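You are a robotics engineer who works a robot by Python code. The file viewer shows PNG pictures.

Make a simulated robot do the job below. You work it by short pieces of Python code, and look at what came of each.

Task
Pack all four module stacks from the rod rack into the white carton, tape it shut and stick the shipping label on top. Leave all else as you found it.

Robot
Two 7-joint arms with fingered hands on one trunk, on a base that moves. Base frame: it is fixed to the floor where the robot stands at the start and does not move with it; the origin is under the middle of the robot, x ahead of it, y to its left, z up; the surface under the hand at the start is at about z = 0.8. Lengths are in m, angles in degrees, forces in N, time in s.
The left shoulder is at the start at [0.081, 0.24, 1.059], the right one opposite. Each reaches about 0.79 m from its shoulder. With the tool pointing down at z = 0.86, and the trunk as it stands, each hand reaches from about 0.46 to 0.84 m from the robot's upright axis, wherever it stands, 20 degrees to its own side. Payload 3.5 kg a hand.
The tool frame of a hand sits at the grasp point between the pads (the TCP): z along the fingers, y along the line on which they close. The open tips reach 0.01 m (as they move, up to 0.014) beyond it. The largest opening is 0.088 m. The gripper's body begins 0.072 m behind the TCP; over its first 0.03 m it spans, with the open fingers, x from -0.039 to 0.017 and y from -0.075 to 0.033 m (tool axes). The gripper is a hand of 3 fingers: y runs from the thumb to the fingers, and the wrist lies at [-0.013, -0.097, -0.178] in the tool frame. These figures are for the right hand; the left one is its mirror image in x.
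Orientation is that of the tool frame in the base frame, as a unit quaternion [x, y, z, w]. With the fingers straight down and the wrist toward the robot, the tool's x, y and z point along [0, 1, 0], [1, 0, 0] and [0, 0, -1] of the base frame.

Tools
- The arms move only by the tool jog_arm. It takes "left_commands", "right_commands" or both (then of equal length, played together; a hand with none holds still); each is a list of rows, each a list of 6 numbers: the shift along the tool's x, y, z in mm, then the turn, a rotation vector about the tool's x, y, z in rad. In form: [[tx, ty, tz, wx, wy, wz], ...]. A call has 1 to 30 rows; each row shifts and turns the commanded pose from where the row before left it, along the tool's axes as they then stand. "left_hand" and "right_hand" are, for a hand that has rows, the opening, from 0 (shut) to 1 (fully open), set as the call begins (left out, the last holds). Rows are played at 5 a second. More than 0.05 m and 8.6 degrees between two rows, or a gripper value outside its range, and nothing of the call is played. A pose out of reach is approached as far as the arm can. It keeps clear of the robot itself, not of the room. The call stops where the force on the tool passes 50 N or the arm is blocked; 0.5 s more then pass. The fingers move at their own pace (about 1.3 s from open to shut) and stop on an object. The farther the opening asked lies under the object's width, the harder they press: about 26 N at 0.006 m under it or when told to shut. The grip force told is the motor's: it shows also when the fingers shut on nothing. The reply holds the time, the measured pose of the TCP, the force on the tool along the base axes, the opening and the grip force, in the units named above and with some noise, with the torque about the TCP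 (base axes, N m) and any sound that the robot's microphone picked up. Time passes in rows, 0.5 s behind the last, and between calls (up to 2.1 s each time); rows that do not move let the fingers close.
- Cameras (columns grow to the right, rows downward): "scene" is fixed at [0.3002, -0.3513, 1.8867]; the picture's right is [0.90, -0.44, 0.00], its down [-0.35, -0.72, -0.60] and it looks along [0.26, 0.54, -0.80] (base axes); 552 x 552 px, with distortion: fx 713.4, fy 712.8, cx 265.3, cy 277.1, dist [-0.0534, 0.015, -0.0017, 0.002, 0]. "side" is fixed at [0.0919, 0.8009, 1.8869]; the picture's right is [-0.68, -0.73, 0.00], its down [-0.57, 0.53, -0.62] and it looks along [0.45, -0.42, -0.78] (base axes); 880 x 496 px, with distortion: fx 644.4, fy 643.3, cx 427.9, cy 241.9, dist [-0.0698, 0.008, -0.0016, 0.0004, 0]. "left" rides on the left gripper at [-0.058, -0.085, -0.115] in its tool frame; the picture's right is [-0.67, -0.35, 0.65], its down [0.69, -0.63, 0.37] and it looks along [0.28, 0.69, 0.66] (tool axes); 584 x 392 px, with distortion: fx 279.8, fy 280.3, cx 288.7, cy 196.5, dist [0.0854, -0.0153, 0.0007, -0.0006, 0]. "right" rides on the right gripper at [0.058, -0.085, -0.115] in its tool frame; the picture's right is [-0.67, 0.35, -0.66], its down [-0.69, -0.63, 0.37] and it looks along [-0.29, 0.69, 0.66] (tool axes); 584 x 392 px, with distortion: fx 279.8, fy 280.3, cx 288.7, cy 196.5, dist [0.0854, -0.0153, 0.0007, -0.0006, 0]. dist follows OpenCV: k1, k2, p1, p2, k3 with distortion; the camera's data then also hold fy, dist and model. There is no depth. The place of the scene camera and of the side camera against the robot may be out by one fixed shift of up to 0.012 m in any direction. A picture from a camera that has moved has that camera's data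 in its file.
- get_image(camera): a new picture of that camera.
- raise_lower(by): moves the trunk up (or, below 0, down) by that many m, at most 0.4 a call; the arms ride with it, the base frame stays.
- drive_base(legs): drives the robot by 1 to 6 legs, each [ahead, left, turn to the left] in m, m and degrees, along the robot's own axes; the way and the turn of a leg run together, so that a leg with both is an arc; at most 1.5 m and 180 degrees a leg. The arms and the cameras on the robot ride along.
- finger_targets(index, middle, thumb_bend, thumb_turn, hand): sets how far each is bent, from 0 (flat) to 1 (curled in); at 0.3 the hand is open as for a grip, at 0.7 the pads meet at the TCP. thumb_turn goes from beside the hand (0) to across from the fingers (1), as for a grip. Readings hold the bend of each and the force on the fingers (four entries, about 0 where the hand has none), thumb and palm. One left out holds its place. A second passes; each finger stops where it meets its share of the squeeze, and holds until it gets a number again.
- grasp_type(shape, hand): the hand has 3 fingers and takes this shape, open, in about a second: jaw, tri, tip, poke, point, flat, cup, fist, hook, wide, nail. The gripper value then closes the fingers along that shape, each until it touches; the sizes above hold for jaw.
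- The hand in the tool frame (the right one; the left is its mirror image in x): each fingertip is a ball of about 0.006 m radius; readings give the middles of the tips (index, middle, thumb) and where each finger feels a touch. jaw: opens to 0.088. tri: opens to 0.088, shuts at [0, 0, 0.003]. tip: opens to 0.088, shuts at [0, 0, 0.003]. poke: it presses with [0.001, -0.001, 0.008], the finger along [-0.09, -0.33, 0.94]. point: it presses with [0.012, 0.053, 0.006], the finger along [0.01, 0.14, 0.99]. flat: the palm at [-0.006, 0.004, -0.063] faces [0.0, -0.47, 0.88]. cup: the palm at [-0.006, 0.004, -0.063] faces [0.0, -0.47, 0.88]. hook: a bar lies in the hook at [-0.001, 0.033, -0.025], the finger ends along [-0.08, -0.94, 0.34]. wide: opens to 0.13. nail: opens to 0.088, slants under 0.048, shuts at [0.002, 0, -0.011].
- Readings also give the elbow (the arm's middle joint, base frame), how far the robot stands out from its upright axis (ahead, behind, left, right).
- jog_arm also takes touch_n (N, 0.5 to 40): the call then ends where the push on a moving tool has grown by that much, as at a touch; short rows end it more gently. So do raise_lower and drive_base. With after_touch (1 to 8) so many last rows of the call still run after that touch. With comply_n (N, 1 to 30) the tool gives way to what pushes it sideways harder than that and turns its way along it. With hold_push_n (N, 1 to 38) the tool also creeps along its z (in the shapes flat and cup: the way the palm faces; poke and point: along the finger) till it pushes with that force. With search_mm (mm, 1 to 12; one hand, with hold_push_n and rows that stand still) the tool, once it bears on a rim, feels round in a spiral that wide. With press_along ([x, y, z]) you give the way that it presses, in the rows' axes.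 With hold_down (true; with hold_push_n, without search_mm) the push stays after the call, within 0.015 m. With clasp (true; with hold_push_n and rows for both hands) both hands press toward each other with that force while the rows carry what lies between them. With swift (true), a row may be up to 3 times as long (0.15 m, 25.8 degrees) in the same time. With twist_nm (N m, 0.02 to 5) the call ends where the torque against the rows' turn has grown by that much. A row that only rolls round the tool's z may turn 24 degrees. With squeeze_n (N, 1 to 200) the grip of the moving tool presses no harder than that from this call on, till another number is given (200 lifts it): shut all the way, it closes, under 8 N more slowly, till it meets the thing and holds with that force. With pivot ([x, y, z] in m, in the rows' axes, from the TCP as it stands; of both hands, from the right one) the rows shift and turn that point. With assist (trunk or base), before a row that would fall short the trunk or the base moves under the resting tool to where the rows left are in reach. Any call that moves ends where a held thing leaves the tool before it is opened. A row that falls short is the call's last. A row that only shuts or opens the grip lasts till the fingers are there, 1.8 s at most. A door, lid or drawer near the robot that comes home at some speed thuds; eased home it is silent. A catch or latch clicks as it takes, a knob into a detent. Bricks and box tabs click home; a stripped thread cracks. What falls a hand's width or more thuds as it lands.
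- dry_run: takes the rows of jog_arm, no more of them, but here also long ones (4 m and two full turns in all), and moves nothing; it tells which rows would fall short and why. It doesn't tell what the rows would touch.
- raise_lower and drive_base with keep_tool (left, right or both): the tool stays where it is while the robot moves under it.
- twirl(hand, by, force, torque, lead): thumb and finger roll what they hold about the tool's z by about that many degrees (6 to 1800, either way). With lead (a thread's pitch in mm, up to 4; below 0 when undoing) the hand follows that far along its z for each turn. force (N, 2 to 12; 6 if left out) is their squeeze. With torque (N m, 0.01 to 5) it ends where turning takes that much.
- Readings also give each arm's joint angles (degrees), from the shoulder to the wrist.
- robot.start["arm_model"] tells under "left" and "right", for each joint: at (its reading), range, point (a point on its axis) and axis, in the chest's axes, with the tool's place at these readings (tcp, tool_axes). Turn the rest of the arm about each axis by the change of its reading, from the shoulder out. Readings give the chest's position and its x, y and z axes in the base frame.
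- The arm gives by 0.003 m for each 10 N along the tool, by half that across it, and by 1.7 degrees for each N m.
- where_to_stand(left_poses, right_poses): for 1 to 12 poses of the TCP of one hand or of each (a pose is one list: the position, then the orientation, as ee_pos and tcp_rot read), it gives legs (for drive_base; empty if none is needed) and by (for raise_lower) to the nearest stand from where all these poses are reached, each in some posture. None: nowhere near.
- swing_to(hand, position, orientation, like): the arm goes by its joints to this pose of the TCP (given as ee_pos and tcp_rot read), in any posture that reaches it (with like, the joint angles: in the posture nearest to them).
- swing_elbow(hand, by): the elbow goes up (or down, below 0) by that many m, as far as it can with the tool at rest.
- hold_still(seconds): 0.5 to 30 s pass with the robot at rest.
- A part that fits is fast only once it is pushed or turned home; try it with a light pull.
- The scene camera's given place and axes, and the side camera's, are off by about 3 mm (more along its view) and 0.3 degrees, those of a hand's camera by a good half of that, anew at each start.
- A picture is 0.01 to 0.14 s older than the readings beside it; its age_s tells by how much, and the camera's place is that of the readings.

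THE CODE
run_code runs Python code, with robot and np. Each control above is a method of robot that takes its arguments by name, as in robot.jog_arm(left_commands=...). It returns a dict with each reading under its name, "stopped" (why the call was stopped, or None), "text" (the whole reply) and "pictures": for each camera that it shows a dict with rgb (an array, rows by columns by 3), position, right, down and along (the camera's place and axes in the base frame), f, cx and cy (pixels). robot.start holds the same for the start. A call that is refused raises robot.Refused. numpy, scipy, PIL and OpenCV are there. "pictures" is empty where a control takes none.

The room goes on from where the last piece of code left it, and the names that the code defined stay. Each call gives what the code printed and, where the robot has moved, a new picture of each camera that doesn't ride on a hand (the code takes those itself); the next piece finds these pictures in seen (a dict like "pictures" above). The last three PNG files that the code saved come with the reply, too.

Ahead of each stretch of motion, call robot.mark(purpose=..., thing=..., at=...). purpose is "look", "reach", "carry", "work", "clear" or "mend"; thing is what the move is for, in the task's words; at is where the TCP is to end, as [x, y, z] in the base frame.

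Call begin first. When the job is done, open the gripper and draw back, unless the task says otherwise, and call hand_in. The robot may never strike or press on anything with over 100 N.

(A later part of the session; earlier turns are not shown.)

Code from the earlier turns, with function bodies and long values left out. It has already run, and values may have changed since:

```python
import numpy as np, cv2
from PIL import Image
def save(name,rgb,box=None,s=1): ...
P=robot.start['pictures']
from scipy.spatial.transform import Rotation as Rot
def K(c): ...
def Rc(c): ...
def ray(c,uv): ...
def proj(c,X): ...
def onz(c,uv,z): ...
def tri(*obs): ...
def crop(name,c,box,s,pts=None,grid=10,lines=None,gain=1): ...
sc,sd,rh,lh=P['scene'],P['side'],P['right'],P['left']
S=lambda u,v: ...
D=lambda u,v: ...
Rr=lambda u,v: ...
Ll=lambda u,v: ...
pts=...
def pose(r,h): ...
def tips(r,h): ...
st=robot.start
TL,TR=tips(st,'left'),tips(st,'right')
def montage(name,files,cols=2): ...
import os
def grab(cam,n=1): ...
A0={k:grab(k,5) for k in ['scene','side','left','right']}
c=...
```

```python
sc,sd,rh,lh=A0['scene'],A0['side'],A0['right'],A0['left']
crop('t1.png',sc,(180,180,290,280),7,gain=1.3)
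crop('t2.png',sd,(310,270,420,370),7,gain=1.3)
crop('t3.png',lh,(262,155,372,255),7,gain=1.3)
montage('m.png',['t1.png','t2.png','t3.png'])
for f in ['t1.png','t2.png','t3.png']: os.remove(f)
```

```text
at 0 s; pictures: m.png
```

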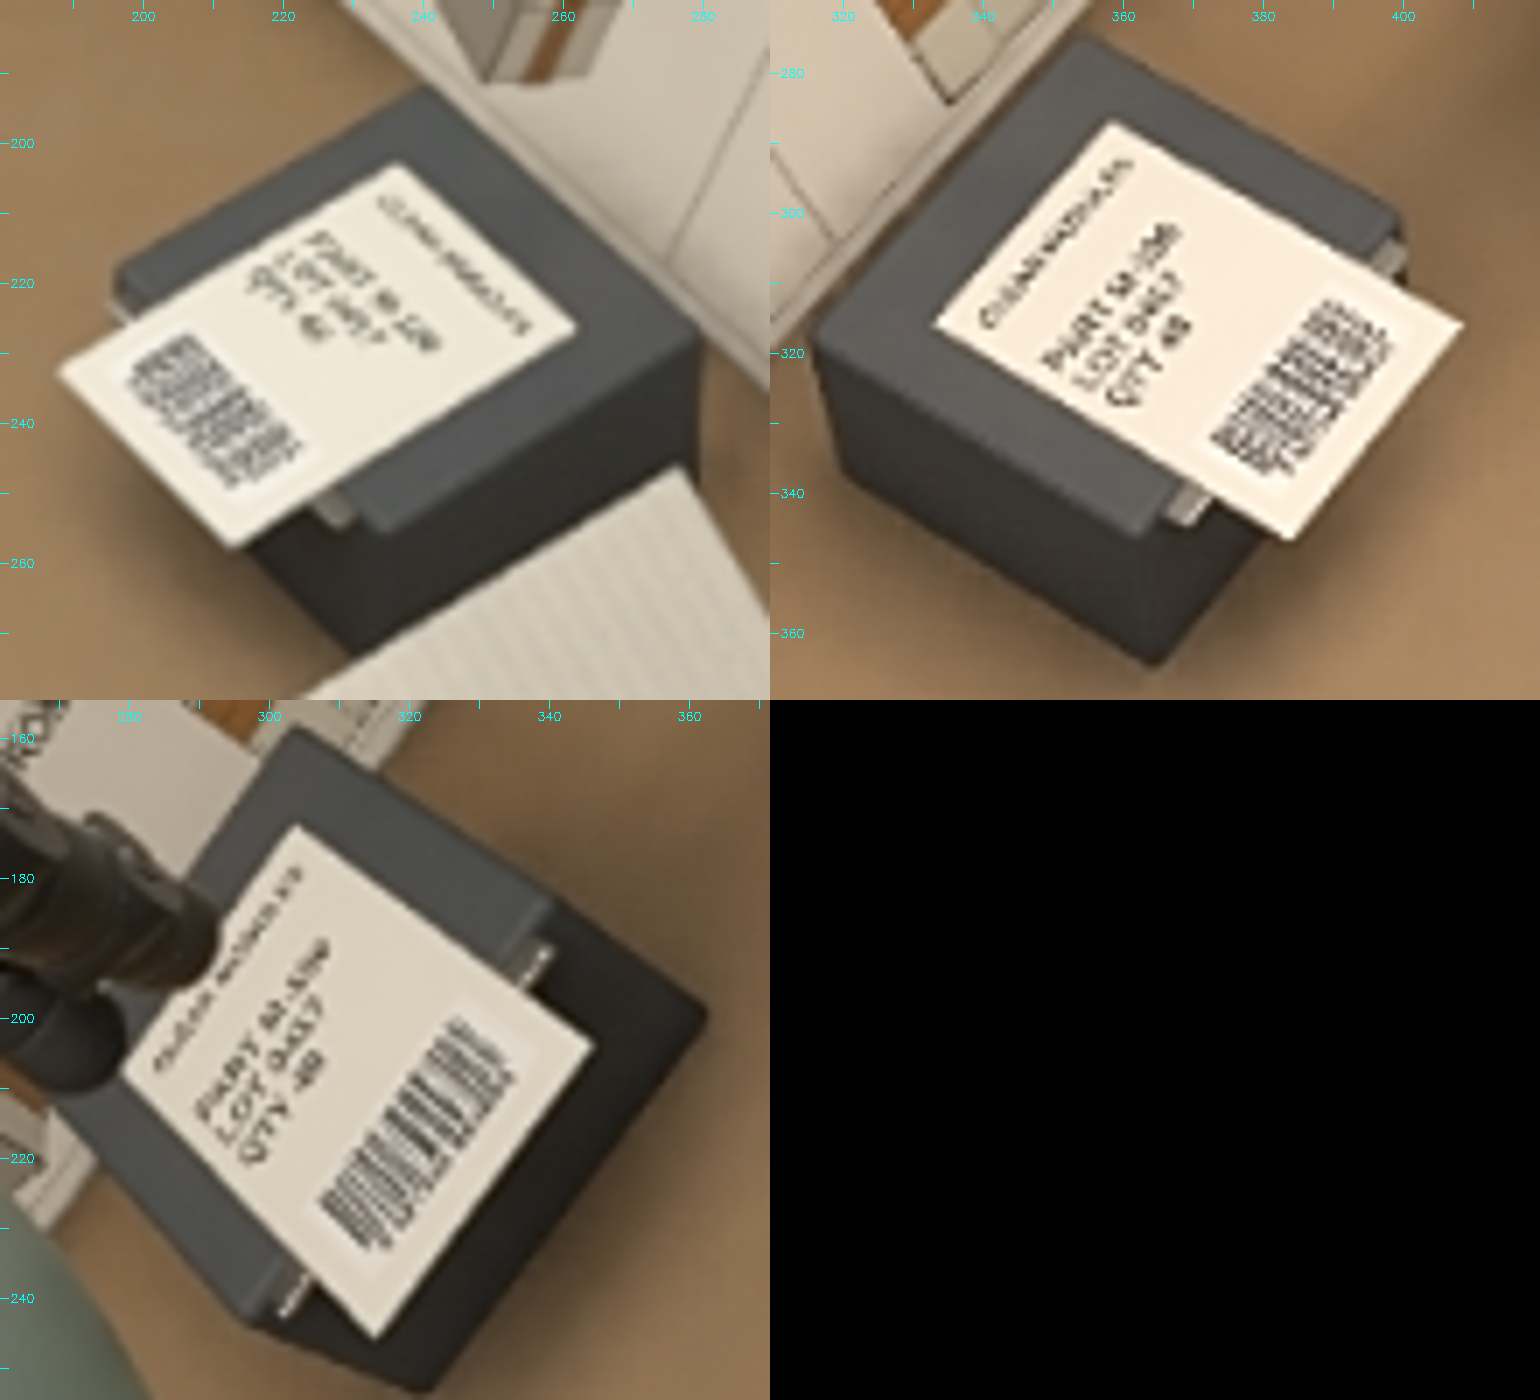

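```python
from scipy.optimize import least_squares
for k in A0: A0[k]['name']=k
def Z(c,x0,y0,s,ox=0,oy=0): return lambda x,y:(c,(x0+(x-ox+.5)/s-.5,y0+(y-oy+.5)/s-.5))
S=Z(sc,180,230,3);D=Z(sd,390,30,4);Rr=Z(rh,0,0,2);Ll=Z(lh,0,0,2)
S2=Z(sc,360,350,6);D2=Z(sd,420,45,6);R2=Z(rh,270,110,4.5)
S3=Z(sc,180,180,7);D3=Z(sd,310,270,7,770,0);L3=Z(lh,262,155,7,0,700)
S4=Z(sc,190,20,4.5);D4=Z(sd,130,110,4)
OBS={
'top far-left':[S(377,178),D(160,803),Rr(303,95),Ll(757,163)],
'top far-right':[S2(279,237),D2(443,692),Rr(580,324)],
'top near-right':[S(424,673),D2(860,893),Rr(526,505)],
'top near-left':[Rr(105,262),Ll(1003,220)],
'bot far-left':[S(369,277),Rr(259,190)],
'bot far-right':[D2(428,875),Rr(511,371)],
'farflap L':[S(483,65),D(42,667),Ll(664,100)],
'farflap R':[S(790,348),D2(274,514),Rr(632,238)],
'rightflap far':[S2(514,366),D2(565,485)],
'nearflap R':[S(303,717),D2(1085,891)],
'leftflap far':[S3(680,464),D(79,846),Ll(664,215)],
'leftflap near':[S(52,199),Ll(866,296)],
'seam L':[S(348,451),Rr(312,338),Ll(992,161)],
'seam R':[S(429,539),Rr(398,391),D(451,806),Ll(1069,68)],
'lab FL':[S3(397,162),D3(931,325),L3(119,1074)],
'lab FR':[S3(579,328),D3(1111,120),L3(297,823)],
'lab NR':[S3(232,549),D3(1466,324),L3(596,1045)],
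'lab NL':[S3(55,372),D3(1291,541),L3(375,1341)],
'prn bot NL':[D3(1157,667),L3(428,1394)],
'prn top FR':[S3(699,330),D3(1080,33),L3(293,723)],
'card TR':[S4(1067,573),D4(736,36),Ll(455,-2)],
'card TL':[S4(339,49),D4(52,627)],
'card BL':[S4(94,645),D4(470,1115)],
'A_Rfar':[S2(805,873),D2(754,423)],'A_Rend':[S2(820,1023),D2(842,404)],'A_Rnear':[S2(720,1132),D2(933,440)],
'C_Rnear':[R2(540,1052),D2(1247,478)],'C_Rfar':[R2(492,850),D2(1071,461)],
'D_Lnear':[R2(617,1030),D2(1243,383)],'D_Lend':[R2(572,937),D2(1158,398)],'D_Lfar':[R2(565,845),D2(1069,363)],'D_Rnear':[R2(720,1002),D2(1239,237)],
'roller top':[S2(1087,161),D2(118,403),R2(258,124)],
}
# known points (fingertips)
FIX=[(sc,(141.3,206.3),TL[0],1.),(sc,(77.0,225.8),TL[2],1.2),(sc,(264.8,379.8),TR[1],.8),(sd,(457.8,289.2),TL[1],.8),(sd,(511.7,328.0),TL[2],1.2),(sd,(626.6,197.9),TR[2],1.2),(sd,(577.9,169.2),TR[0],1.2),
(rh,(309,204.3),TR[1],2.5),(rh,(295,190),TR[0],2.5),(lh,(271,202.5),TL[1],2.5),(lh,(285.3,187.5),TL[0],2.5)]
CAMS=['scene','side','left','right']
CAL={k:np.zeros(6) for k in CAMS}
def cal(c,p=None):
    if c.get('cal'): return c
    p=CAL[c['name']] if p is None else p
    R=Rc(c); d=dict(c); d['position']=np.array(c['position'])+R.T@p[:3]
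    R2_=Rot.from_rotvec(p[3:]).as_matrix()@R
    d['right'],d['down'],d['along']=R2_; d['cal']=True; return d
def fproj(c,R,X):
    x=R@(X-c['position']);a,b=x[0]/x[2],x[1]/x[2];k1,k2,p1,p2,_=c['dist'];r2=a*a+b*b;g=1+k1*r2+k2*r2*r2
    return np.array([c['f']*(a*g+2*p1*a*b+p2*(r2+2*a*a))+c['cx'],c['fy']*(b*g+p1*(r2+2*b*b)+2*p2*a*b)+c['cy']])
def BA(OBS,FIX,verbose=True):
    names=list(OBS); X0=np.array([tri(*[(cal(c),uv) for c,uv in OBS[n]])[0] for n in names])
    def res(x,detail=False):
        cache={}
        def cc(c):
            if id(c) not in cache:
                i=CAMS.index(c['name']);d=cal(c,x[6*i:6*i+6]);cache[id(c)]=(d,np.array([d['right'],d['down'],d['along']]))
            return cache[id(c)]
        X=x[24:].reshape(-1,3);r=[];det={}
        for n,Xi in zip(names,X):
            e=[fproj(*cc(c),Xi)-uv for c,uv in OBS[n]]; det[n]=np.round(np.linalg.norm(e,axis=1),1); r+=[q/.5 for q in e]
        for j,(c,uv,Xi,s) in enumerate(FIX):
            e=fproj(*cc(c),Xi)-uv; det[j]=e; r.append(e/s)
        for i,k in enumerate(CAMS):
            r.append(x[6*i:6*i+3]/(.007 if i<2 else .002)); r.append(x[6*i+3:6*i+6]/np.radians(.3 if i<2 else .2))
        return det if detail else np.concatenate(r)
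    x0=np.concatenate([CAL[k] for k in CAMS]+[X0.ravel()])
    s=least_squares(res,x0,loss='soft_l1',f_scale=2,x_scale=.001)
    for i,k in enumerate(CAMS): CAL[k]=s.x[6*i:6*i+6].copy(); print(k,CAL[k][:3]*1000,np.degrees(CAL[k][3:]))
    det=res(s.x,True);out=dict(zip(names,s.x[24:].reshape(-1,3)))
    if verbose:
        for n in det: print(n,out.get(n,''),det[n])
    return out
W=BA(OBS,FIX)
```

```text
scene [0.2207 4.0591 7.6357] [-0.0705 -0.0206 -0.0371]
side [-3.9405  0.2844  6.0885] [ 0.3582 -0.3734  0.037 ]
left [-3.7872 -0.679  -0.3366] [0.0585 0.2657 0.2273]
right [-0.1928 -0.3485  1.1066] [ 0.0496 -0.1871 -0.0737]
top far-left [0.6718 0.2495 0.9034] [0.3 0.2 0.1 0.2]
top far-right [0.721  0.0146 0.9036] [0.2 0.4 0.3]
top near-right [ 0.5544 -0.0196  0.9036] [0.5 0.6 0.1]
top near-left [0.5047 0.215  0.9028] [0. 0.]
bot far-left [0.6716 0.2488 0.8046] [0.4 0.3]
bot far-right [0.7157 0.0161 0.8106] [0.3 0.2]
farflap L [0.7427 0.2608 0.9536] [0.1 0.1 0. ]
farflap R [0.7903 0.0331 0.9529] [0.1 0.2 0.1]
rightflap far [ 0.7326 -0.0572  0.95  ] [0.1 0.1]
nearflap R [ 0.4816 -0.0314  0.9547] [0.1 0.1]
leftflap far [0.6526 0.3203 0.9491] [0.9 0.7 0.3]
leftflap near [0.4935 0.2865 0.9474] [0.3 0.2]
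seam L [0.6039 0.1479 0.8079] [0.2 0.1 0.1]
seam R [0.6196 0.08   0.8064] [0.4 0.6 0.6 0.2]
lab FL [0.6606 0.5018 0.8777] [0.2 0.1 0.2]
lab FR [0.6786 0.4263 0.8776] [0.1 0.1 0.1]
lab NR [0.5665 0.3997 0.8768] [0.1 0.1 0.1]
lab NL [0.5489 0.4749 0.8769] [0.3 0.1 0.2]
prn bot NL [0.5781 0.5017 0.8035] [0.2 0.2]
prn top FR [0.7077 0.4131 0.8759] [0.3 0.3 0.5]
card TR [0.9259 0.3145 1.0661] [0.4 0.3 0.3]
card TL [0.8303 0.7232 1.0676] [0.1 0. ]
card BL [0.6847 0.6903 0.807 ] [0. 0.]
A_Rfar [ 0.7405 -0.1813  0.9024] [0.2 0.3]
A_Rend [ 0.7215 -0.2118  0.9051] [0.1 0.2]
A_Rnear [ 0.6859 -0.2218  0.905 ] [0.2 0.3]
C_Rnear [ 0.5914 -0.2949  0.9033] [0.1 0.2]
C_Rfar [ 0.6394 -0.2471  0.9096] [0.2 0.3]
D_Lnear [ 0.6246 -0.3387  0.9043] [0.1 0.1]
D_Lend [ 0.6408 -0.3046  0.9061] [0.1 0.1]
D_Lfar [ 0.6795 -0.3014  0.9017] [0.2 0.2]
D_Rnear [ 0.6804 -0.4145  0.9026] [0.1 0.2]
roller top [ 0.9509 -0.0472  0.8565] [0.1 0.3 0.3]
0  [0.0378 0.2898]
1  [-0.2899  0.1712]
2  [-0.139  -0.2971]
3  [-0.5204 -0.0218]
4  [ 0.0033 -1.1274]
5  [-0.3695  0.6153]
6  [0.5371 0.4566]
7  [-0.7442 -0.5512]
8  [ 0.6788 -0.8898]
9  [ 0.4179 -1.359 ]
10  [ 0.051  -0.2023]
at 0 s; pictures: none, as the robot has not moved
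```

```python
def T(*o): return tri(*[(cal(c),uv) for c,uv in o])
def OZ(o,z): return onz(cal(o[0]),o[1],z)
rods={'A_Lfar':S2(431,703),'A_Lend':S2(330,800),'A_Lnear':S2(337,955),'A_Rfar':S2(805,873),'A_Rend':S2(820,1023),'A_Rnear':S2(720,1132),'B_Lfar':S2(1040,977),'B_Lend':S2(945,1082),'C_Lfar':S2(255,1160),
'B_Rfar':D2(775,183),'B_Rend':D2(860,172),'B_Rnear':D2(941,201),'B_Lnear':D2(935,345),'D_Rfar':D2(1071,218),'D_Rend':D2(1156,206),'D_Rnear':D2(1239,237),'D_Lfar':D2(1069,363),'D_Lend':D2(1158,398),'D_Lnear':D2(1243,383),'C_Rfar':D2(1071,461),'C_Rnear':D2(1247,478),'C_Lend':R2(338,982),'C_Lnear':R2(388,1098),'C_Rend':R2(533,944)}
RP={k:OZ(o,.904) for k,o in rods.items()}
ang=np.radians(36.0); ew=np.array([np.cos(ang),np.sin(ang),0]); el=np.array([np.sin(ang),-np.cos(ang),0])
for k,v in RP.items(): print(k,v,round(v@ew,4),round(v@el,4))
print('band A Rfar',T(S2(654,884),D2(751,530)),'Rnear',T(S2(583,1088),D2(899,543)),'Lnear',T(S2(452,1027),D2(896,603)))
print('band D',T(R2(541,858),D2(1066,380)),T(R2(575,853),D2(1069,324)),T(R2(612,993),D2(1207,339)),T(R2(577,1002),D2(1205,395)))
for z in [.87,.875,.88]:
  print(z)
  for n,o in dict(A_LF=S2(381,764),A_RF=S2(800,957),A_LN=S2(293,955),bA1=S2(526,826),bA2=S2(654,884),bA3=S2(583,1088),bA4=S2(452,1027),bB1=D2(773,287),bB2=D2(912,303),bB3=D2(909,358),bB4=D2(771,342),bC1=R2(332,903),bC2=R2(383,886),bC3=R2(414,1047),bC4=R2(361,1060)).items():
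    v=OZ(o,z);print(n,v,round(v@ew,4),round(v@el,4))
```

```text
A_Lfar [ 0.6854 -0.1073  0.904 ] 0.4914 0.4897
A_Lend [ 0.6507 -0.1167  0.904 ] 0.4578 0.4768
A_Lnear [ 0.6317 -0.1486  0.904 ] 0.4238 0.4915
A_Rfar [ 0.7401 -0.1815  0.904 ] 0.4921 0.5818
A_Rend [ 0.7218 -0.2117  0.904 ] 0.4595 0.5955
A_Rnear [ 0.6866 -0.2216  0.904 ] 0.4252 0.5828
B_Lfar [ 0.7736 -0.2261  0.904 ] 0.493 0.6377
B_Lend [ 0.739  -0.2356  0.904 ] 0.4594 0.625
C_Lfar [ 0.5896 -0.1797  0.904 ] 0.3714 0.4919
B_Rfar [ 0.8291 -0.2999  0.904 ] 0.4944 0.73
B_Rend [ 0.8102 -0.3315  0.904 ] 0.4606 0.7444
B_Rnear [ 0.7758 -0.3412  0.904 ] 0.4271 0.732
B_Lnear [ 0.7206 -0.2677  0.904 ] 0.4256 0.6401
D_Rfar [ 0.7331 -0.3719  0.904 ] 0.3745 0.7318
D_Rend [ 0.7144 -0.4043  0.904 ] 0.3403 0.747
D_Rnear [ 0.6794 -0.4131  0.904 ] 0.3068 0.7336
D_Lfar [ 0.6782 -0.2982  0.904 ] 0.3734 0.6399
D_Lend [ 0.6419 -0.3072  0.904 ] 0.3388 0.6258
D_Lnear [ 0.6247 -0.3393  0.904 ] 0.3059 0.6417
C_Rfar [ 0.6425 -0.2524  0.904 ] 0.3714 0.5818
C_Rnear [ 0.5909 -0.2947  0.904 ] 0.3048 0.5857
C_Lend [ 0.5543 -0.1896  0.904 ] 0.337 0.4792
C_Lnear [ 0.5358 -0.2207  0.904 ] 0.3037 0.4934
C_Rend [ 0.6256 -0.2843  0.904 ] 0.339 0.5978
band A Rfar (array([ 0.7197, -0.1619,  0.8729]), [0.0002, 0.0002]) Rnear (array([ 0.6746, -0.1952,  0.8761]), [0.0005, 0.0005]) Lnear (array([ 0.6554, -0.1694,  0.875 ]), [0.0009, 0.0009])
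band D (array([ 0.6872, -0.3173,  0.8794]), [0.0006, 0.0006]) (array([ 0.7106, -0.3494,  0.8748]), [0.001, 0.001]) (array([ 0.67  , -0.39  ,  0.8696]), [0.001, 0.001]) (array([ 0.6455, -0.3539,  0.8766]), [0.0001, 0.0001])
0.87
A_LF [ 0.6791 -0.1064  0.87  ] 0.4868 0.4853
A_RF [ 0.7418 -0.1918  0.87  ] 0.4874 0.5912
A_LN [ 0.6339 -0.1369  0.87  ] 0.4324 0.4833
bA1 [ 0.7018 -0.1354  0.87  ] 0.4882 0.5221
bA2 [ 0.7211 -0.1613  0.87  ] 0.4886 0.5544
bA3 [ 0.6774 -0.1942  0.87  ] 0.4339 0.5553
bA4 [ 0.6581 -0.1683  0.87  ] 0.4334 0.523
bB1 [ 0.8106 -0.2844  0.87  ] 0.4886 0.7066
bB2 [ 0.7654 -0.3189  0.87  ] 0.4318 0.7078
bB3 [ 0.7443 -0.2906  0.87  ] 0.4313 0.6726
bB4 [ 0.7886 -0.2569  0.87  ] 0.487 0.6713
bC1 [ 0.6005 -0.2143  0.87  ] 0.3599 0.5263
bC2 [ 0.623  -0.2384  0.87  ] 0.3639 0.559
bC3 [ 0.5792 -0.2693  0.87  ] 0.3103 0.5583
bC4 [ 0.5604 -0.2437  0.87  ] 0.3101 0.5265
0.875
A_LF [ 0.6772 -0.1077  0.875 ] 0.4846 0.4851
A_RF [ 0.7396 -0.1926  0.875 ] 0.4852 0.5906
A_LN [ 0.6323 -0.1379  0.875 ] 0.4304 0.4832
bA1 [ 0.6998 -0.1365  0.875 ] 0.486 0.5218
bA2 [ 0.7191 -0.1623  0.875 ] 0.4864 0.5539
bA3 [ 0.6755 -0.195   0.875 ] 0.4319 0.5548
bA4 [ 0.6563 -0.1692  0.875 ] 0.4315 0.5227
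bB1 [ 0.8071 -0.2791  0.875 ] 0.4889 0.7002
bB2 [ 0.7621 -0.3133  0.875 ] 0.4323 0.7014
bB3 [ 0.7411 -0.2852  0.875 ] 0.4319 0.6663
bB4 [ 0.7852 -0.2516  0.875 ] 0.4873 0.6651
bC1 [ 0.5967 -0.2092  0.875 ] 0.3598 0.52
bC2 [ 0.6189 -0.2329  0.875 ] 0.3638 0.5522
bC3 [ 0.5758 -0.2633  0.875 ] 0.3111 0.5515
bC4 [ 0.5573 -0.2381  0.875 ] 0.3109 0.5202
0.88
A_LF [ 0.6753 -0.1089  0.88  ] 0.4823 0.485
A_RF [ 0.7375 -0.1934  0.88  ] 0.4829 0.5899
A_LN [ 0.6306 -0.139   0.88  ] 0.4285 0.4831
bA1 [ 0.6978 -0.1375  0.88  ] 0.4837 0.5215
bA2 [ 0.717  -0.1632  0.88  ] 0.4841 0.5535
bA3 [ 0.6737 -0.1957  0.88  ] 0.43 0.5543
bA4 [ 0.6545 -0.1701  0.88  ] 0.4295 0.5223
bB1 [ 0.8035 -0.2737  0.88  ] 0.4892 0.6937
bB2 [ 0.7588 -0.3078  0.88  ] 0.4329 0.695
bB3 [ 0.7379 -0.2798  0.88  ] 0.4325 0.6601
bB4 [ 0.7817 -0.2464  0.88  ] 0.4876 0.6589
bC1 [ 0.593  -0.2041  0.88  ] 0.3598 0.5137
bC2 [ 0.6148 -0.2275  0.88  ] 0.3637 0.5454
bC3 [ 0.5724 -0.2574  0.88  ] 0.3118 0.5447
bC4 [ 0.5542 -0.2326  0.88  ] 0.3116 0.5139
at 0 s; pictures: none, as the robot has not moved
```

```python
print('roll centre',OZ(D2(360,303),.857),'roll L',OZ(D2(229,305),.856),'roll R',OZ(D2(491,305),.856))
for z in [.84,.845,.85]:
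    print(z,'handle end',OZ(D2(457,63),z),OZ(D2(495,68),z),'handle start',OZ(D2(340,218),z),OZ(D2(385,222),z))
print('blade top',T(S2(1072,247),R2(280,165)),'blade bot',T(S2(1023,333),R2(208,208)),'blade back',OZ(S2(1118,243),.856))
print('roller edges',OZ(S2(1043,157),.8565),OZ(S2(1131,165),.8565))
full=lambda c:(lambda u,v:(c,(u,v)))
Sf,Df=full(sc),full(sd)
print('table',OZ(Df(95,376),.802),OZ(Df(487,22),.802),OZ(Df(455,495),.802),OZ(Df(670,165),.802),OZ(Df(682,99),.802),OZ(Sf(7,212),.802),OZ(Sf(98,342),.802),OZ(Rr(0,645),.802),OZ(Rr(440,783),.802),OZ(Ll(1040,783),.802))
print('rack plate',OZ(S2(285,729),.81),OZ(D2(700,314),.81),OZ(R2(120,1180),.81), 'pad corner',T(S2(183,1058),S2(183,1058)) if 0 else '',T(R2(152,1132),D2(1215,845)))
print('rod foot', [OZ(S2(275,1075),z) for z in (.81,.815,.82)],RP['A_Lnear'])
print('rod foot', [OZ(S2(273,930),z) for z in (.81,.815,.82)],RP['A_Lend'])
# hand joints (left hand) in tool frame
pL,RL=pose(st,'left')
Sa=Z(sc,55,160,7);Da=Z(sd,435,255,7,0,630)
for n,o in dict(midPIP=(Sa(578,135),Da(135,752)),midMCP=(Sa(452,85),Da(238,735))).items():
    X,e=T(*o);print(n,RL.T@(X-pL),e)
crop('a.png',sd,(640,200,880,496),4,gain=1.8)
```

```text
roll centre [ 0.9288 -0.1641  0.857 ] roll L [ 0.9654 -0.1244  0.856 ] roll R [ 0.892 -0.204  0.856]
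0.84 handle end [ 1.0295 -0.3334  0.84  ] [ 1.0155 -0.3432  0.84  ] handle start [ 0.9879 -0.215   0.84  ] [ 0.9729 -0.2272  0.84  ]
0.845 handle end [ 1.025  -0.3279  0.845 ] [ 1.0111 -0.3377  0.845 ] handle start [ 0.9836 -0.2101  0.845 ] [ 0.9687 -0.2223  0.845 ]
0.85 handle end [ 1.0206 -0.3225  0.85  ] [ 1.0067 -0.3322  0.85  ] handle start [ 0.9794 -0.2052  0.85  ] [ 0.9645 -0.2173  0.85  ]
blade top (array([ 0.9274, -0.0668,  0.8627]), [0.0011, 0.0011]) blade bot (array([ 0.9312, -0.0668,  0.8092]), [0.0014, 0.0014]) blade back [ 0.9426 -0.0705  0.856 ]
roller edges [ 0.9409 -0.0406  0.8565] [ 0.9608 -0.0534  0.8565]
table [0.9011 0.8879 0.802 ] [ 1.1919 -0.4752  0.802 ] [0.2941 0.5469 0.802 ] [ 0.4866 -0.3653  0.802 ] [ 0.6028 -0.5998  0.802 ] [0.2575 0.7511 0.802 ] [0.3274 0.3721 0.802 ] [0.387 0.129 0.802] [ 0.4305 -0.1045  0.802 ] [0.3265 0.3931 0.802 ]
rack plate [ 0.6845 -0.0728  0.81  ] [ 0.8625 -0.3113  0.81  ] [ 0.5016 -0.2067  0.81  ] pad corner  (array([ 0.5141, -0.1996,  0.828 ]), [0.0011, 0.0011])
rod foot [array([ 0.6332, -0.1478,  0.81  ]), array([ 0.6316, -0.1487,  0.815 ]), array([ 0.6301, -0.1496,  0.82  ])] [ 0.6317 -0.1486  0.904 ]
rod foot [array([ 0.6527, -0.1164,  0.81  ]), array([ 0.6511, -0.1175,  0.815 ]), array([ 0.6494, -0.1186,  0.82  ])] [ 0.6507 -0.1167  0.904 ]
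midPIP [ 0.0125  0.0556 -0.038 ] [0.0006, 0.0006]
midMCP [ 0.0094  0.0312 -0.0662] [0.0004, 0.0004]
at 0 s; pictures: a.png
```

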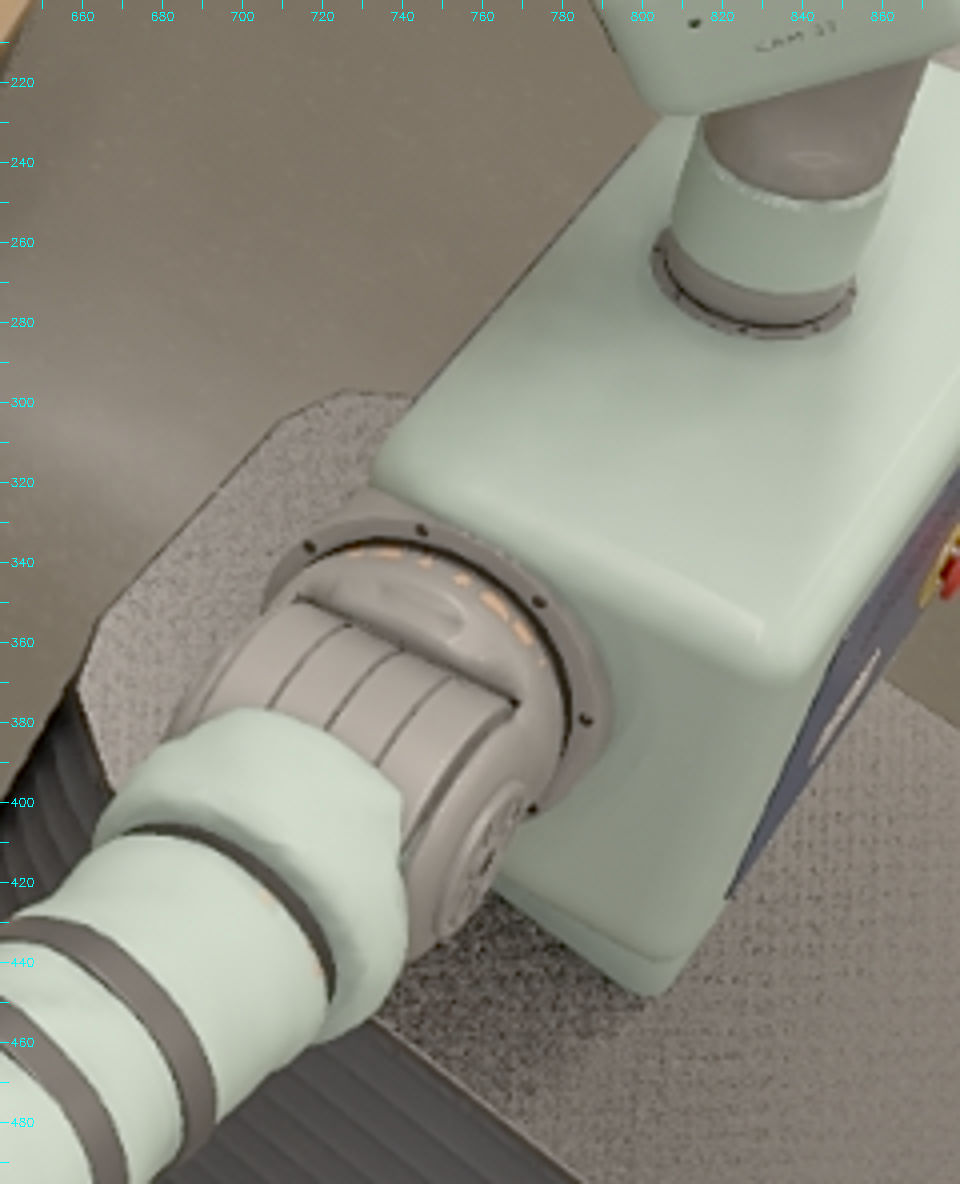

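```python
for z in (.25,.3,.35,.4,.45):
    print(z,[OZ(Df(*p),z)[:2] for p in [(659,370),(664,356),(709,305),(726,297),(785,494)]],[OZ(Sf(*p),z)[:2] for p in [(8,497),(40,491),(70,501),(98,543)]])
print('legs',OZ(Df(610,287),0),OZ(Sf(112,402),0))
def Rdown(yaw):
    a=np.radians(yaw); y=np.array([np.cos(a),np.sin(a),0]); z=np.array([0,0,-1.]); return np.column_stack([np.cross(y,z),y,z])
def PQ(p,R): return [float(v) for v in p]+[float(v) for v in Rot.from_matrix(R).as_quat()]
STK={'A':(.686,-.1645),'B':(.7747,-.2836),'C':(.5898,-.237),'D':(.6786,-.3556)}
ps=[PQ([*STK[k],z],Rdown(36.7)) for k in 'BD' for z in (.858,1.02)]+[PQ([.58,.17,.85],Rdown(11.8)),PQ([.63,.18,.85],Rdown(11.8)),PQ([.63,.18,1.02],Rdown(11.8)),PQ([.6,.05,.85],Rdown(11.8))]
print(robot.where_to_stand(right_poses=ps))
print(robot.where_to_stand(right_poses=[PQ([.985,-.25,.825],Rdown(19))]))
print(robot.where_to_stand(right_poses=[PQ([.985,-.25,.825],Rdown(19))],left_poses=[PQ([.6,.13,.91],Rdown(-40))]))
crop('a.png',sc,(0,330,200,552),4,gain=1.8)
crop('b.png',sd,(560,180,760,400),4,gain=2.2)
```

```text
0.25 [array([ 0.2442, -0.2436]), array([ 0.2599, -0.2914]), array([ 0.2636, -0.5391]), array([ 0.2425, -0.6035]), array([-0.1862, -0.1857])] [array([0.0131, 0.429 ]), array([0.0855, 0.4105]), array([0.1423, 0.3566]), array([0.1701, 0.2359])]
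0.3 [array([ 0.2397, -0.2116]), array([ 0.2549, -0.2579]), array([ 0.2585, -0.498 ]), array([ 0.238 , -0.5605]), array([-0.1775, -0.1555])] [array([0.022 , 0.4051]), array([0.0921, 0.3871]), array([0.1472, 0.3349]), array([0.1741, 0.2179])]
0.35 [array([ 0.2352, -0.1795]), array([ 0.2499, -0.2245]), array([ 0.2534, -0.4569]), array([ 0.2336, -0.5174]), array([-0.1689, -0.1253])] [array([0.0308, 0.3812]), array([0.0988, 0.3637]), array([0.1521, 0.3131]), array([0.1781, 0.1999])]
0.4 [array([ 0.2307, -0.1475]), array([ 0.2449, -0.191 ]), array([ 0.2483, -0.4159]), array([ 0.2291, -0.4744]), array([-0.1602, -0.095 ])] [array([0.0396, 0.3573]), array([0.1054, 0.3404]), array([0.157 , 0.2914]), array([0.1821, 0.1819])]
0.45 [array([ 0.2262, -0.1155]), array([ 0.2399, -0.1575]), array([ 0.2432, -0.3748]), array([ 0.2247, -0.4314]), array([-0.1515, -0.0648])] [array([0.0485, 0.3333]), array([0.112, 0.317]), array([0.1618, 0.2697]), array([0.1861, 0.1639])]
legs [ 0.5771 -0.5504  0.    ] [0.3183 0.6961 0.    ]
{'stopped': None, 'text': 'legs: [[0.225, 0.0, 0.0]]\nby: 0.0', 'legs': [[0.225, 0.0, 0.0]], 'by': 0.0, 'pictures': {}}
{'stopped': None, 'text': 'legs: [[0.225, -0.075, 0.0], [0.0, 0.0, 15.0]]\nby: -0.1', 'legs': [[0.225, -0.075, 0.0], [0.0, 0.0, 15.0]], 'by': -0.1, 'pictures': {}}
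{'stopped': None, 'text': 'legs: [[0.225, -0.075, 0.0], [0.0, 0.0, 15.0]]\nby: -0.1', 'legs': [[0.225, -0.075, 0.0], [0.0, 0.0, 15.0]], 'by': -0.1, 'pictures': {}}
at 0 s; pictures: scene, side, a.png, b.png
```

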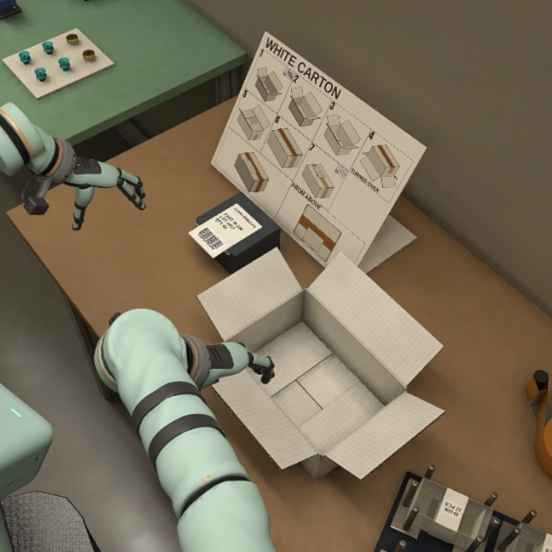

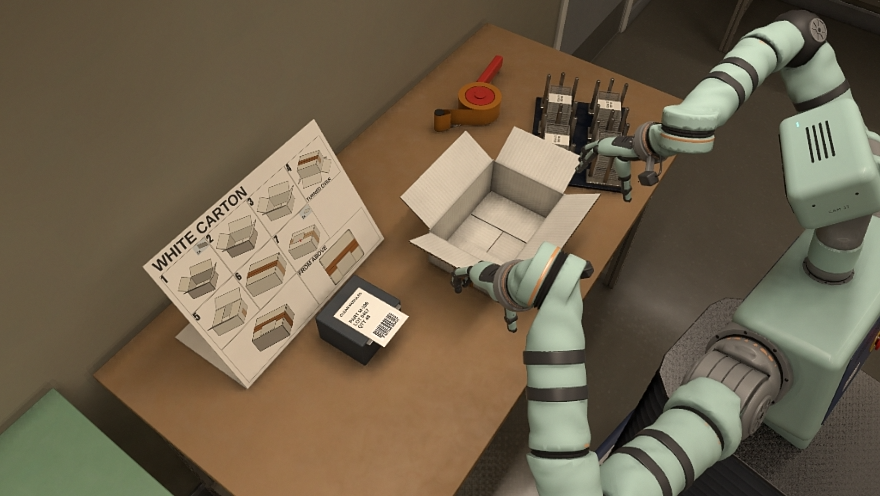

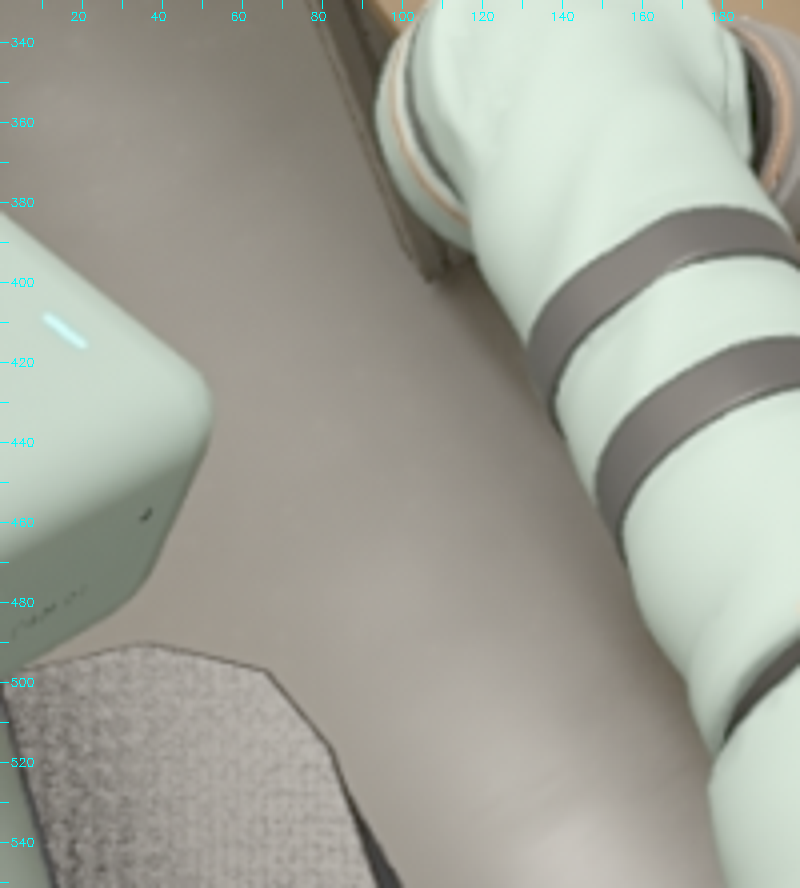

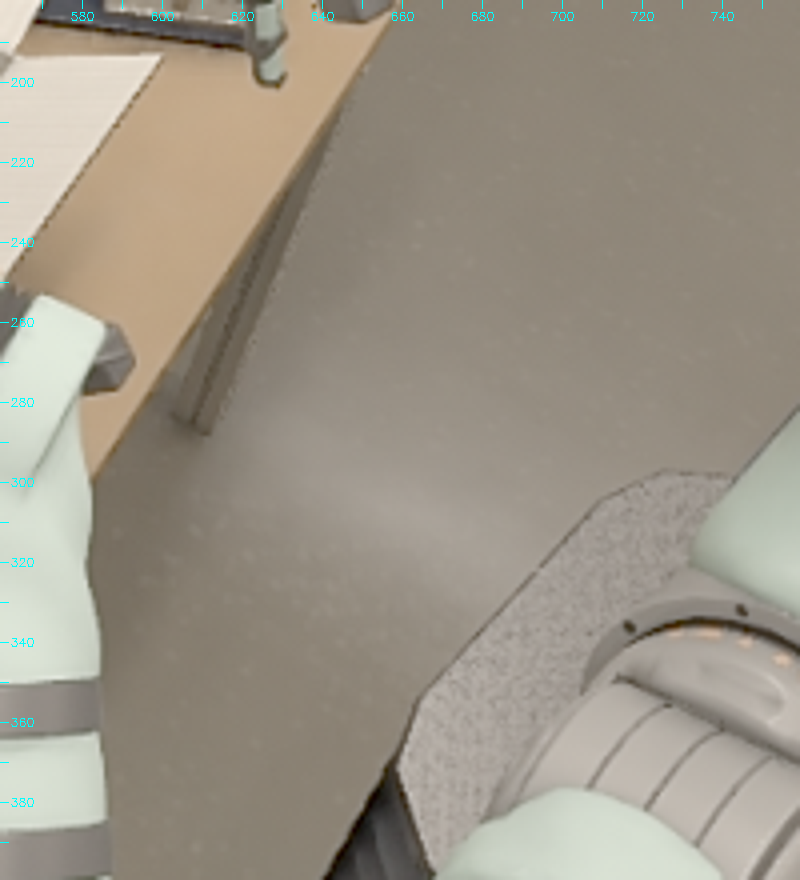

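```python
from scipy.spatial.transform import Slerp
TA=np.radians(11.7); en=np.array([np.cos(TA),np.sin(TA),0]); et=np.array([-np.sin(TA),np.cos(TA),0]); ez=np.array([0,0,1.])
def NT(n,t,z): return n*en+t*et+z*ez
def nt(p): p=np.asarray(p); return np.stack([p@en,p@et,p[...,2]],-1)
def rot(ax,deg): ax=np.asarray(ax,float); return Rot.from_rotvec(ax/np.linalg.norm(ax)*np.radians(deg)).as_matrix()
def rel(p0,R0,p1,R1): return [float(v) for v in R0.T@(np.asarray(p1)-p0)*1000]+[float(v) for v in Rot.from_matrix(R0.T@R1).as_rotvec()]
def torows(p,R,poses):
    rows=[]
    for q,Q in poses: rows.append(rel(p,R,q,Q)); p,R=np.asarray(q,float),Q
    return rows
cur=robot.start
def basepose(r): x,y,h=r['robot x, y, heading']; return np.array([x,y,0]),rot(ez,h)
def dry(hand,poses,stand=None,quiet=False):
    if stand is not None:
        b,B=basepose(cur); s=NT(stand[0],stand[1],0); Sx=rot(ez,stand[2])
        poses=[(b+B@Sx.T@(np.asarray(p)-s),B@Sx.T@R) for p,R in poses]
    r=robot.dry_run(**{hand+'_commands':torows(*pose(cur,hand),poses)})
    if not quiet: print(r['text'])
    return r
CC=(W['top far-left']+W['top far-right']+W['top near-right']+W['top near-left'])/4
print('carton',nt(CC)); 
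for k in STK: print(k,nt([*STK[k],0]))
Rk,Rb=Rdown(36.7),Rdown(11.8)
for stand in [(.16,-.14,11.7),(.12,-.12,11.7),(.08,-.12,11.7)]:
    print('STAND',stand)
    ps=[]
    for k,(dn,dt) in zip('ABCD',[(.035,.057),(.035,-.057),(-.04,.057),(-.04,-.057)]):
        c=CC+dn*en+dt*et
        ps+=[([*STK[k],1.0],Rk),([*STK[k],.858],Rk),([*STK[k],1.02],Rk),([c[0],c[1],1.02],Rb),([c[0],c[1],.85],Rb),([c[0],c[1],1.0],Rb)]
    ps+=[([.985,-.245,.95],Rdown(19)),([.985,-.245,.82],Rdown(19))]
    r=dry('right',ps,stand)
print(r.keys())
```

```text
carton [ 0.6235 -0.0118  0.9034]
A [ 0.6384 -0.3002  0.    ]
B [ 0.7011 -0.4348  0.    ]
C [ 0.5295 -0.3517  0.    ]
D [ 0.5924 -0.4858  0.    ]
STAND (0.16, -0.14, 11.7)
Traceback (most recent call last):
  File "code11", line 32, in <module>
    r=dry('right',ps,stand)
  File "code11", line 18, in dry
    r=robot.dry_run(**{hand+'_commands':torows(*pose(cur,hand),poses)})
Refused: row 18 goes too far
at 0 s; pictures: scene, side
```

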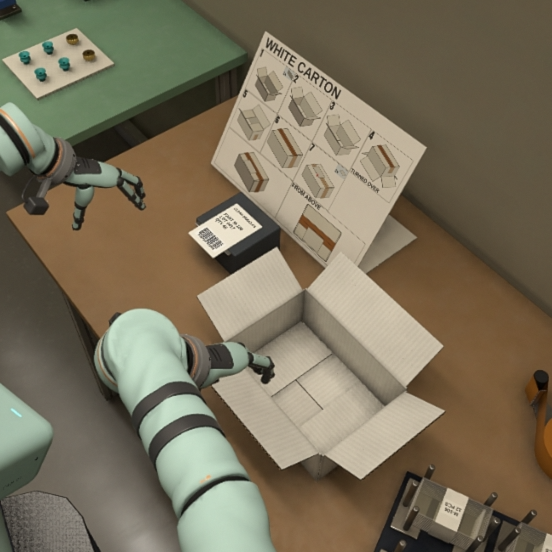

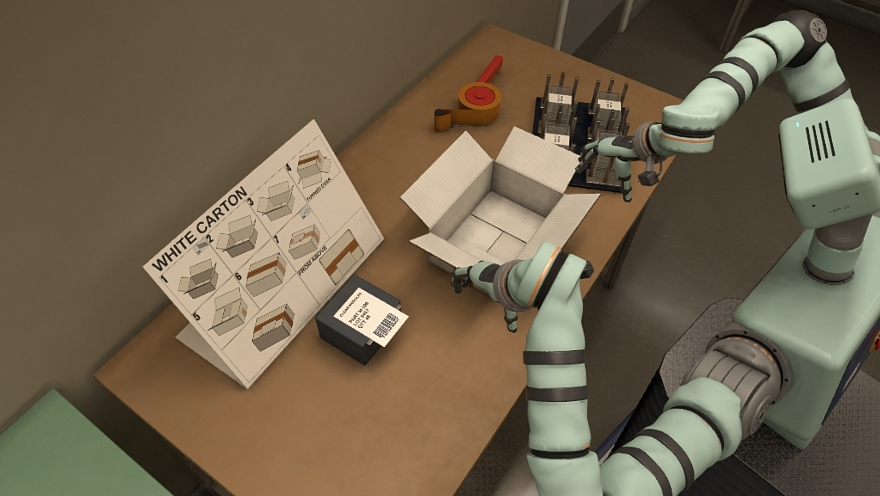

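```python
for stand in [(.16,-.14,11.7),(.11,-.12,11.7)]:
    print('STAND',stand)
    for k,(dn,dt) in zip('ABCD',[(.035,.057),(.035,-.057),(-.04,.057),(-.04,-.057)]):
        c=CC+dn*en+dt*et
        ps=[([*STK[k],1.0],Rk),([*STK[k],.858],Rk),([*STK[k],1.04],Rk),([c[0],c[1],1.04],Rb),([c[0],c[1],.85],Rb),([c[0],c[1],1.0],Rb)]
        print(k,end=': ');r=dry('right',ps,stand)
    print('gun',end=': ');r=dry('right',[([.985,-.245,.95],Rdown(19)),([.985,-.245,.82],Rdown(19))],stand)
print(r.keys())
```

```text
STAND (0.16, -0.14, 11.7)
A: every row is in reach
right fingertips at the last pose, as now bent (base frame): [[0.544, 0.184, 1.0], [0.545, 0.17, 0.999], [0.445, 0.179, 1.001]]
B: right hand would fall short: row 1, 2, 3 (row 1: joint 7 at its end (1 is at the shoulder); short by 0.026 m and 2.0 degrees; another posture of the arm reaches the last pose; with assist the robot looks for a place from which the rows are in reach)
right fingertips at the last pose, as now bent (base frame): [[0.543, 0.07, 1.0], [0.544, 0.056, 0.999], [0.444, 0.065, 1.001]]
C: right hand would fall short: row 1, 2, 3 (row 1: joint 4, 7 at its end (1 is at the shoulder); short by 0.075 m and 6.0 degrees; another posture of the arm reaches the last pose; with assist the robot looks for a place from which the rows are in reach)
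right fingertips at the last pose, as now bent (base frame): [[0.469, 0.184, 1.0], [0.47, 0.17, 0.999], [0.37, 0.179, 1.001]]
D: right hand would fall short: row 1, 2, 3, 4 (row 1: joint 7 at its end (1 is at the shoulder); short by 0.055 m and 4.0 degrees; another posture of the arm reaches the last pose; with assist the robot looks for a place from which the rows are in reach)
right fingertips at the last pose, as now bent (base frame): [[0.468, 0.07, 1.0], [0.469, 0.056, 0.999], [0.369, 0.065, 1.001]]
gun: right hand would fall short: row 1, 2 (row 1: joint 7 at its end (1 is at the shoulder); short by 0.044 m and 1.0 degrees; another posture of the arm reaches the last pose; with assist the robot looks for a place from which the rows are in reach)
right fingertips at the last pose, as now bent (base frame): [[0.798, -0.296, 0.82], [0.8, -0.31, 0.819], [0.7, -0.313, 0.821]]
STAND (0.11, -0.12, 11.7)
A: every row is in reach
right fingertips at the last pose, as now bent (base frame): [[0.594, 0.163, 1.0], [0.595, 0.149, 0.999], [0.495, 0.159, 1.001]]
B: right hand would fall short: row 1, 2, 3, 4 (row 1: joint 7 at its end (1 is at the shoulder); short by 0.055 m and 4.0 degrees; another posture of the arm reaches the last pose; with assist the robot looks for a place from which the rows are in reach)
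right fingertips at the last pose, as now bent (base frame): [[0.593, 0.049, 1.0], [0.594, 0.035, 0.999], [0.494, 0.045, 1.001]]
C: every row is in reach
right fingertips at the last pose, as now bent (base frame): [[0.519, 0.164, 1.0], [0.52, 0.15, 0.999], [0.42, 0.159, 1.001]]
D: right hand would fall short: row 1, 2, 3, 4 (row 1: joint 7 at its end (1 is at the shoulder); short by 0.074 m and 5.0 degrees; another posture of the arm reaches the last pose; with assist the robot looks for a place from which the rows are in reach)
right fingertips at the last pose, as now bent (base frame): [[0.518, 0.05, 1.0], [0.519, 0.036, 0.999], [0.419, 0.045, 1.001]]
gun: right hand would fall short: row 1, 2 (row 1: joint 7 at its end (1 is at the shoulder); short by 0.101 m and 2.0 degrees; the last pose is in reach with the trunk moved by -0.15 m; with assist the robot looks for a place from which the rows are in reach)
right fingertips at the last pose, as now bent (base frame): [[0.848, -0.316, 0.82], [0.85, -0.33, 0.819], [0.75, -0.334, 0.821]]
dict_keys(['stopped', 'text', 'right hand would fall short', 'right fingertips at the last pose, as now bent (base frame)', 'pictures'])
at 0 s; pictures: scene, side
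```

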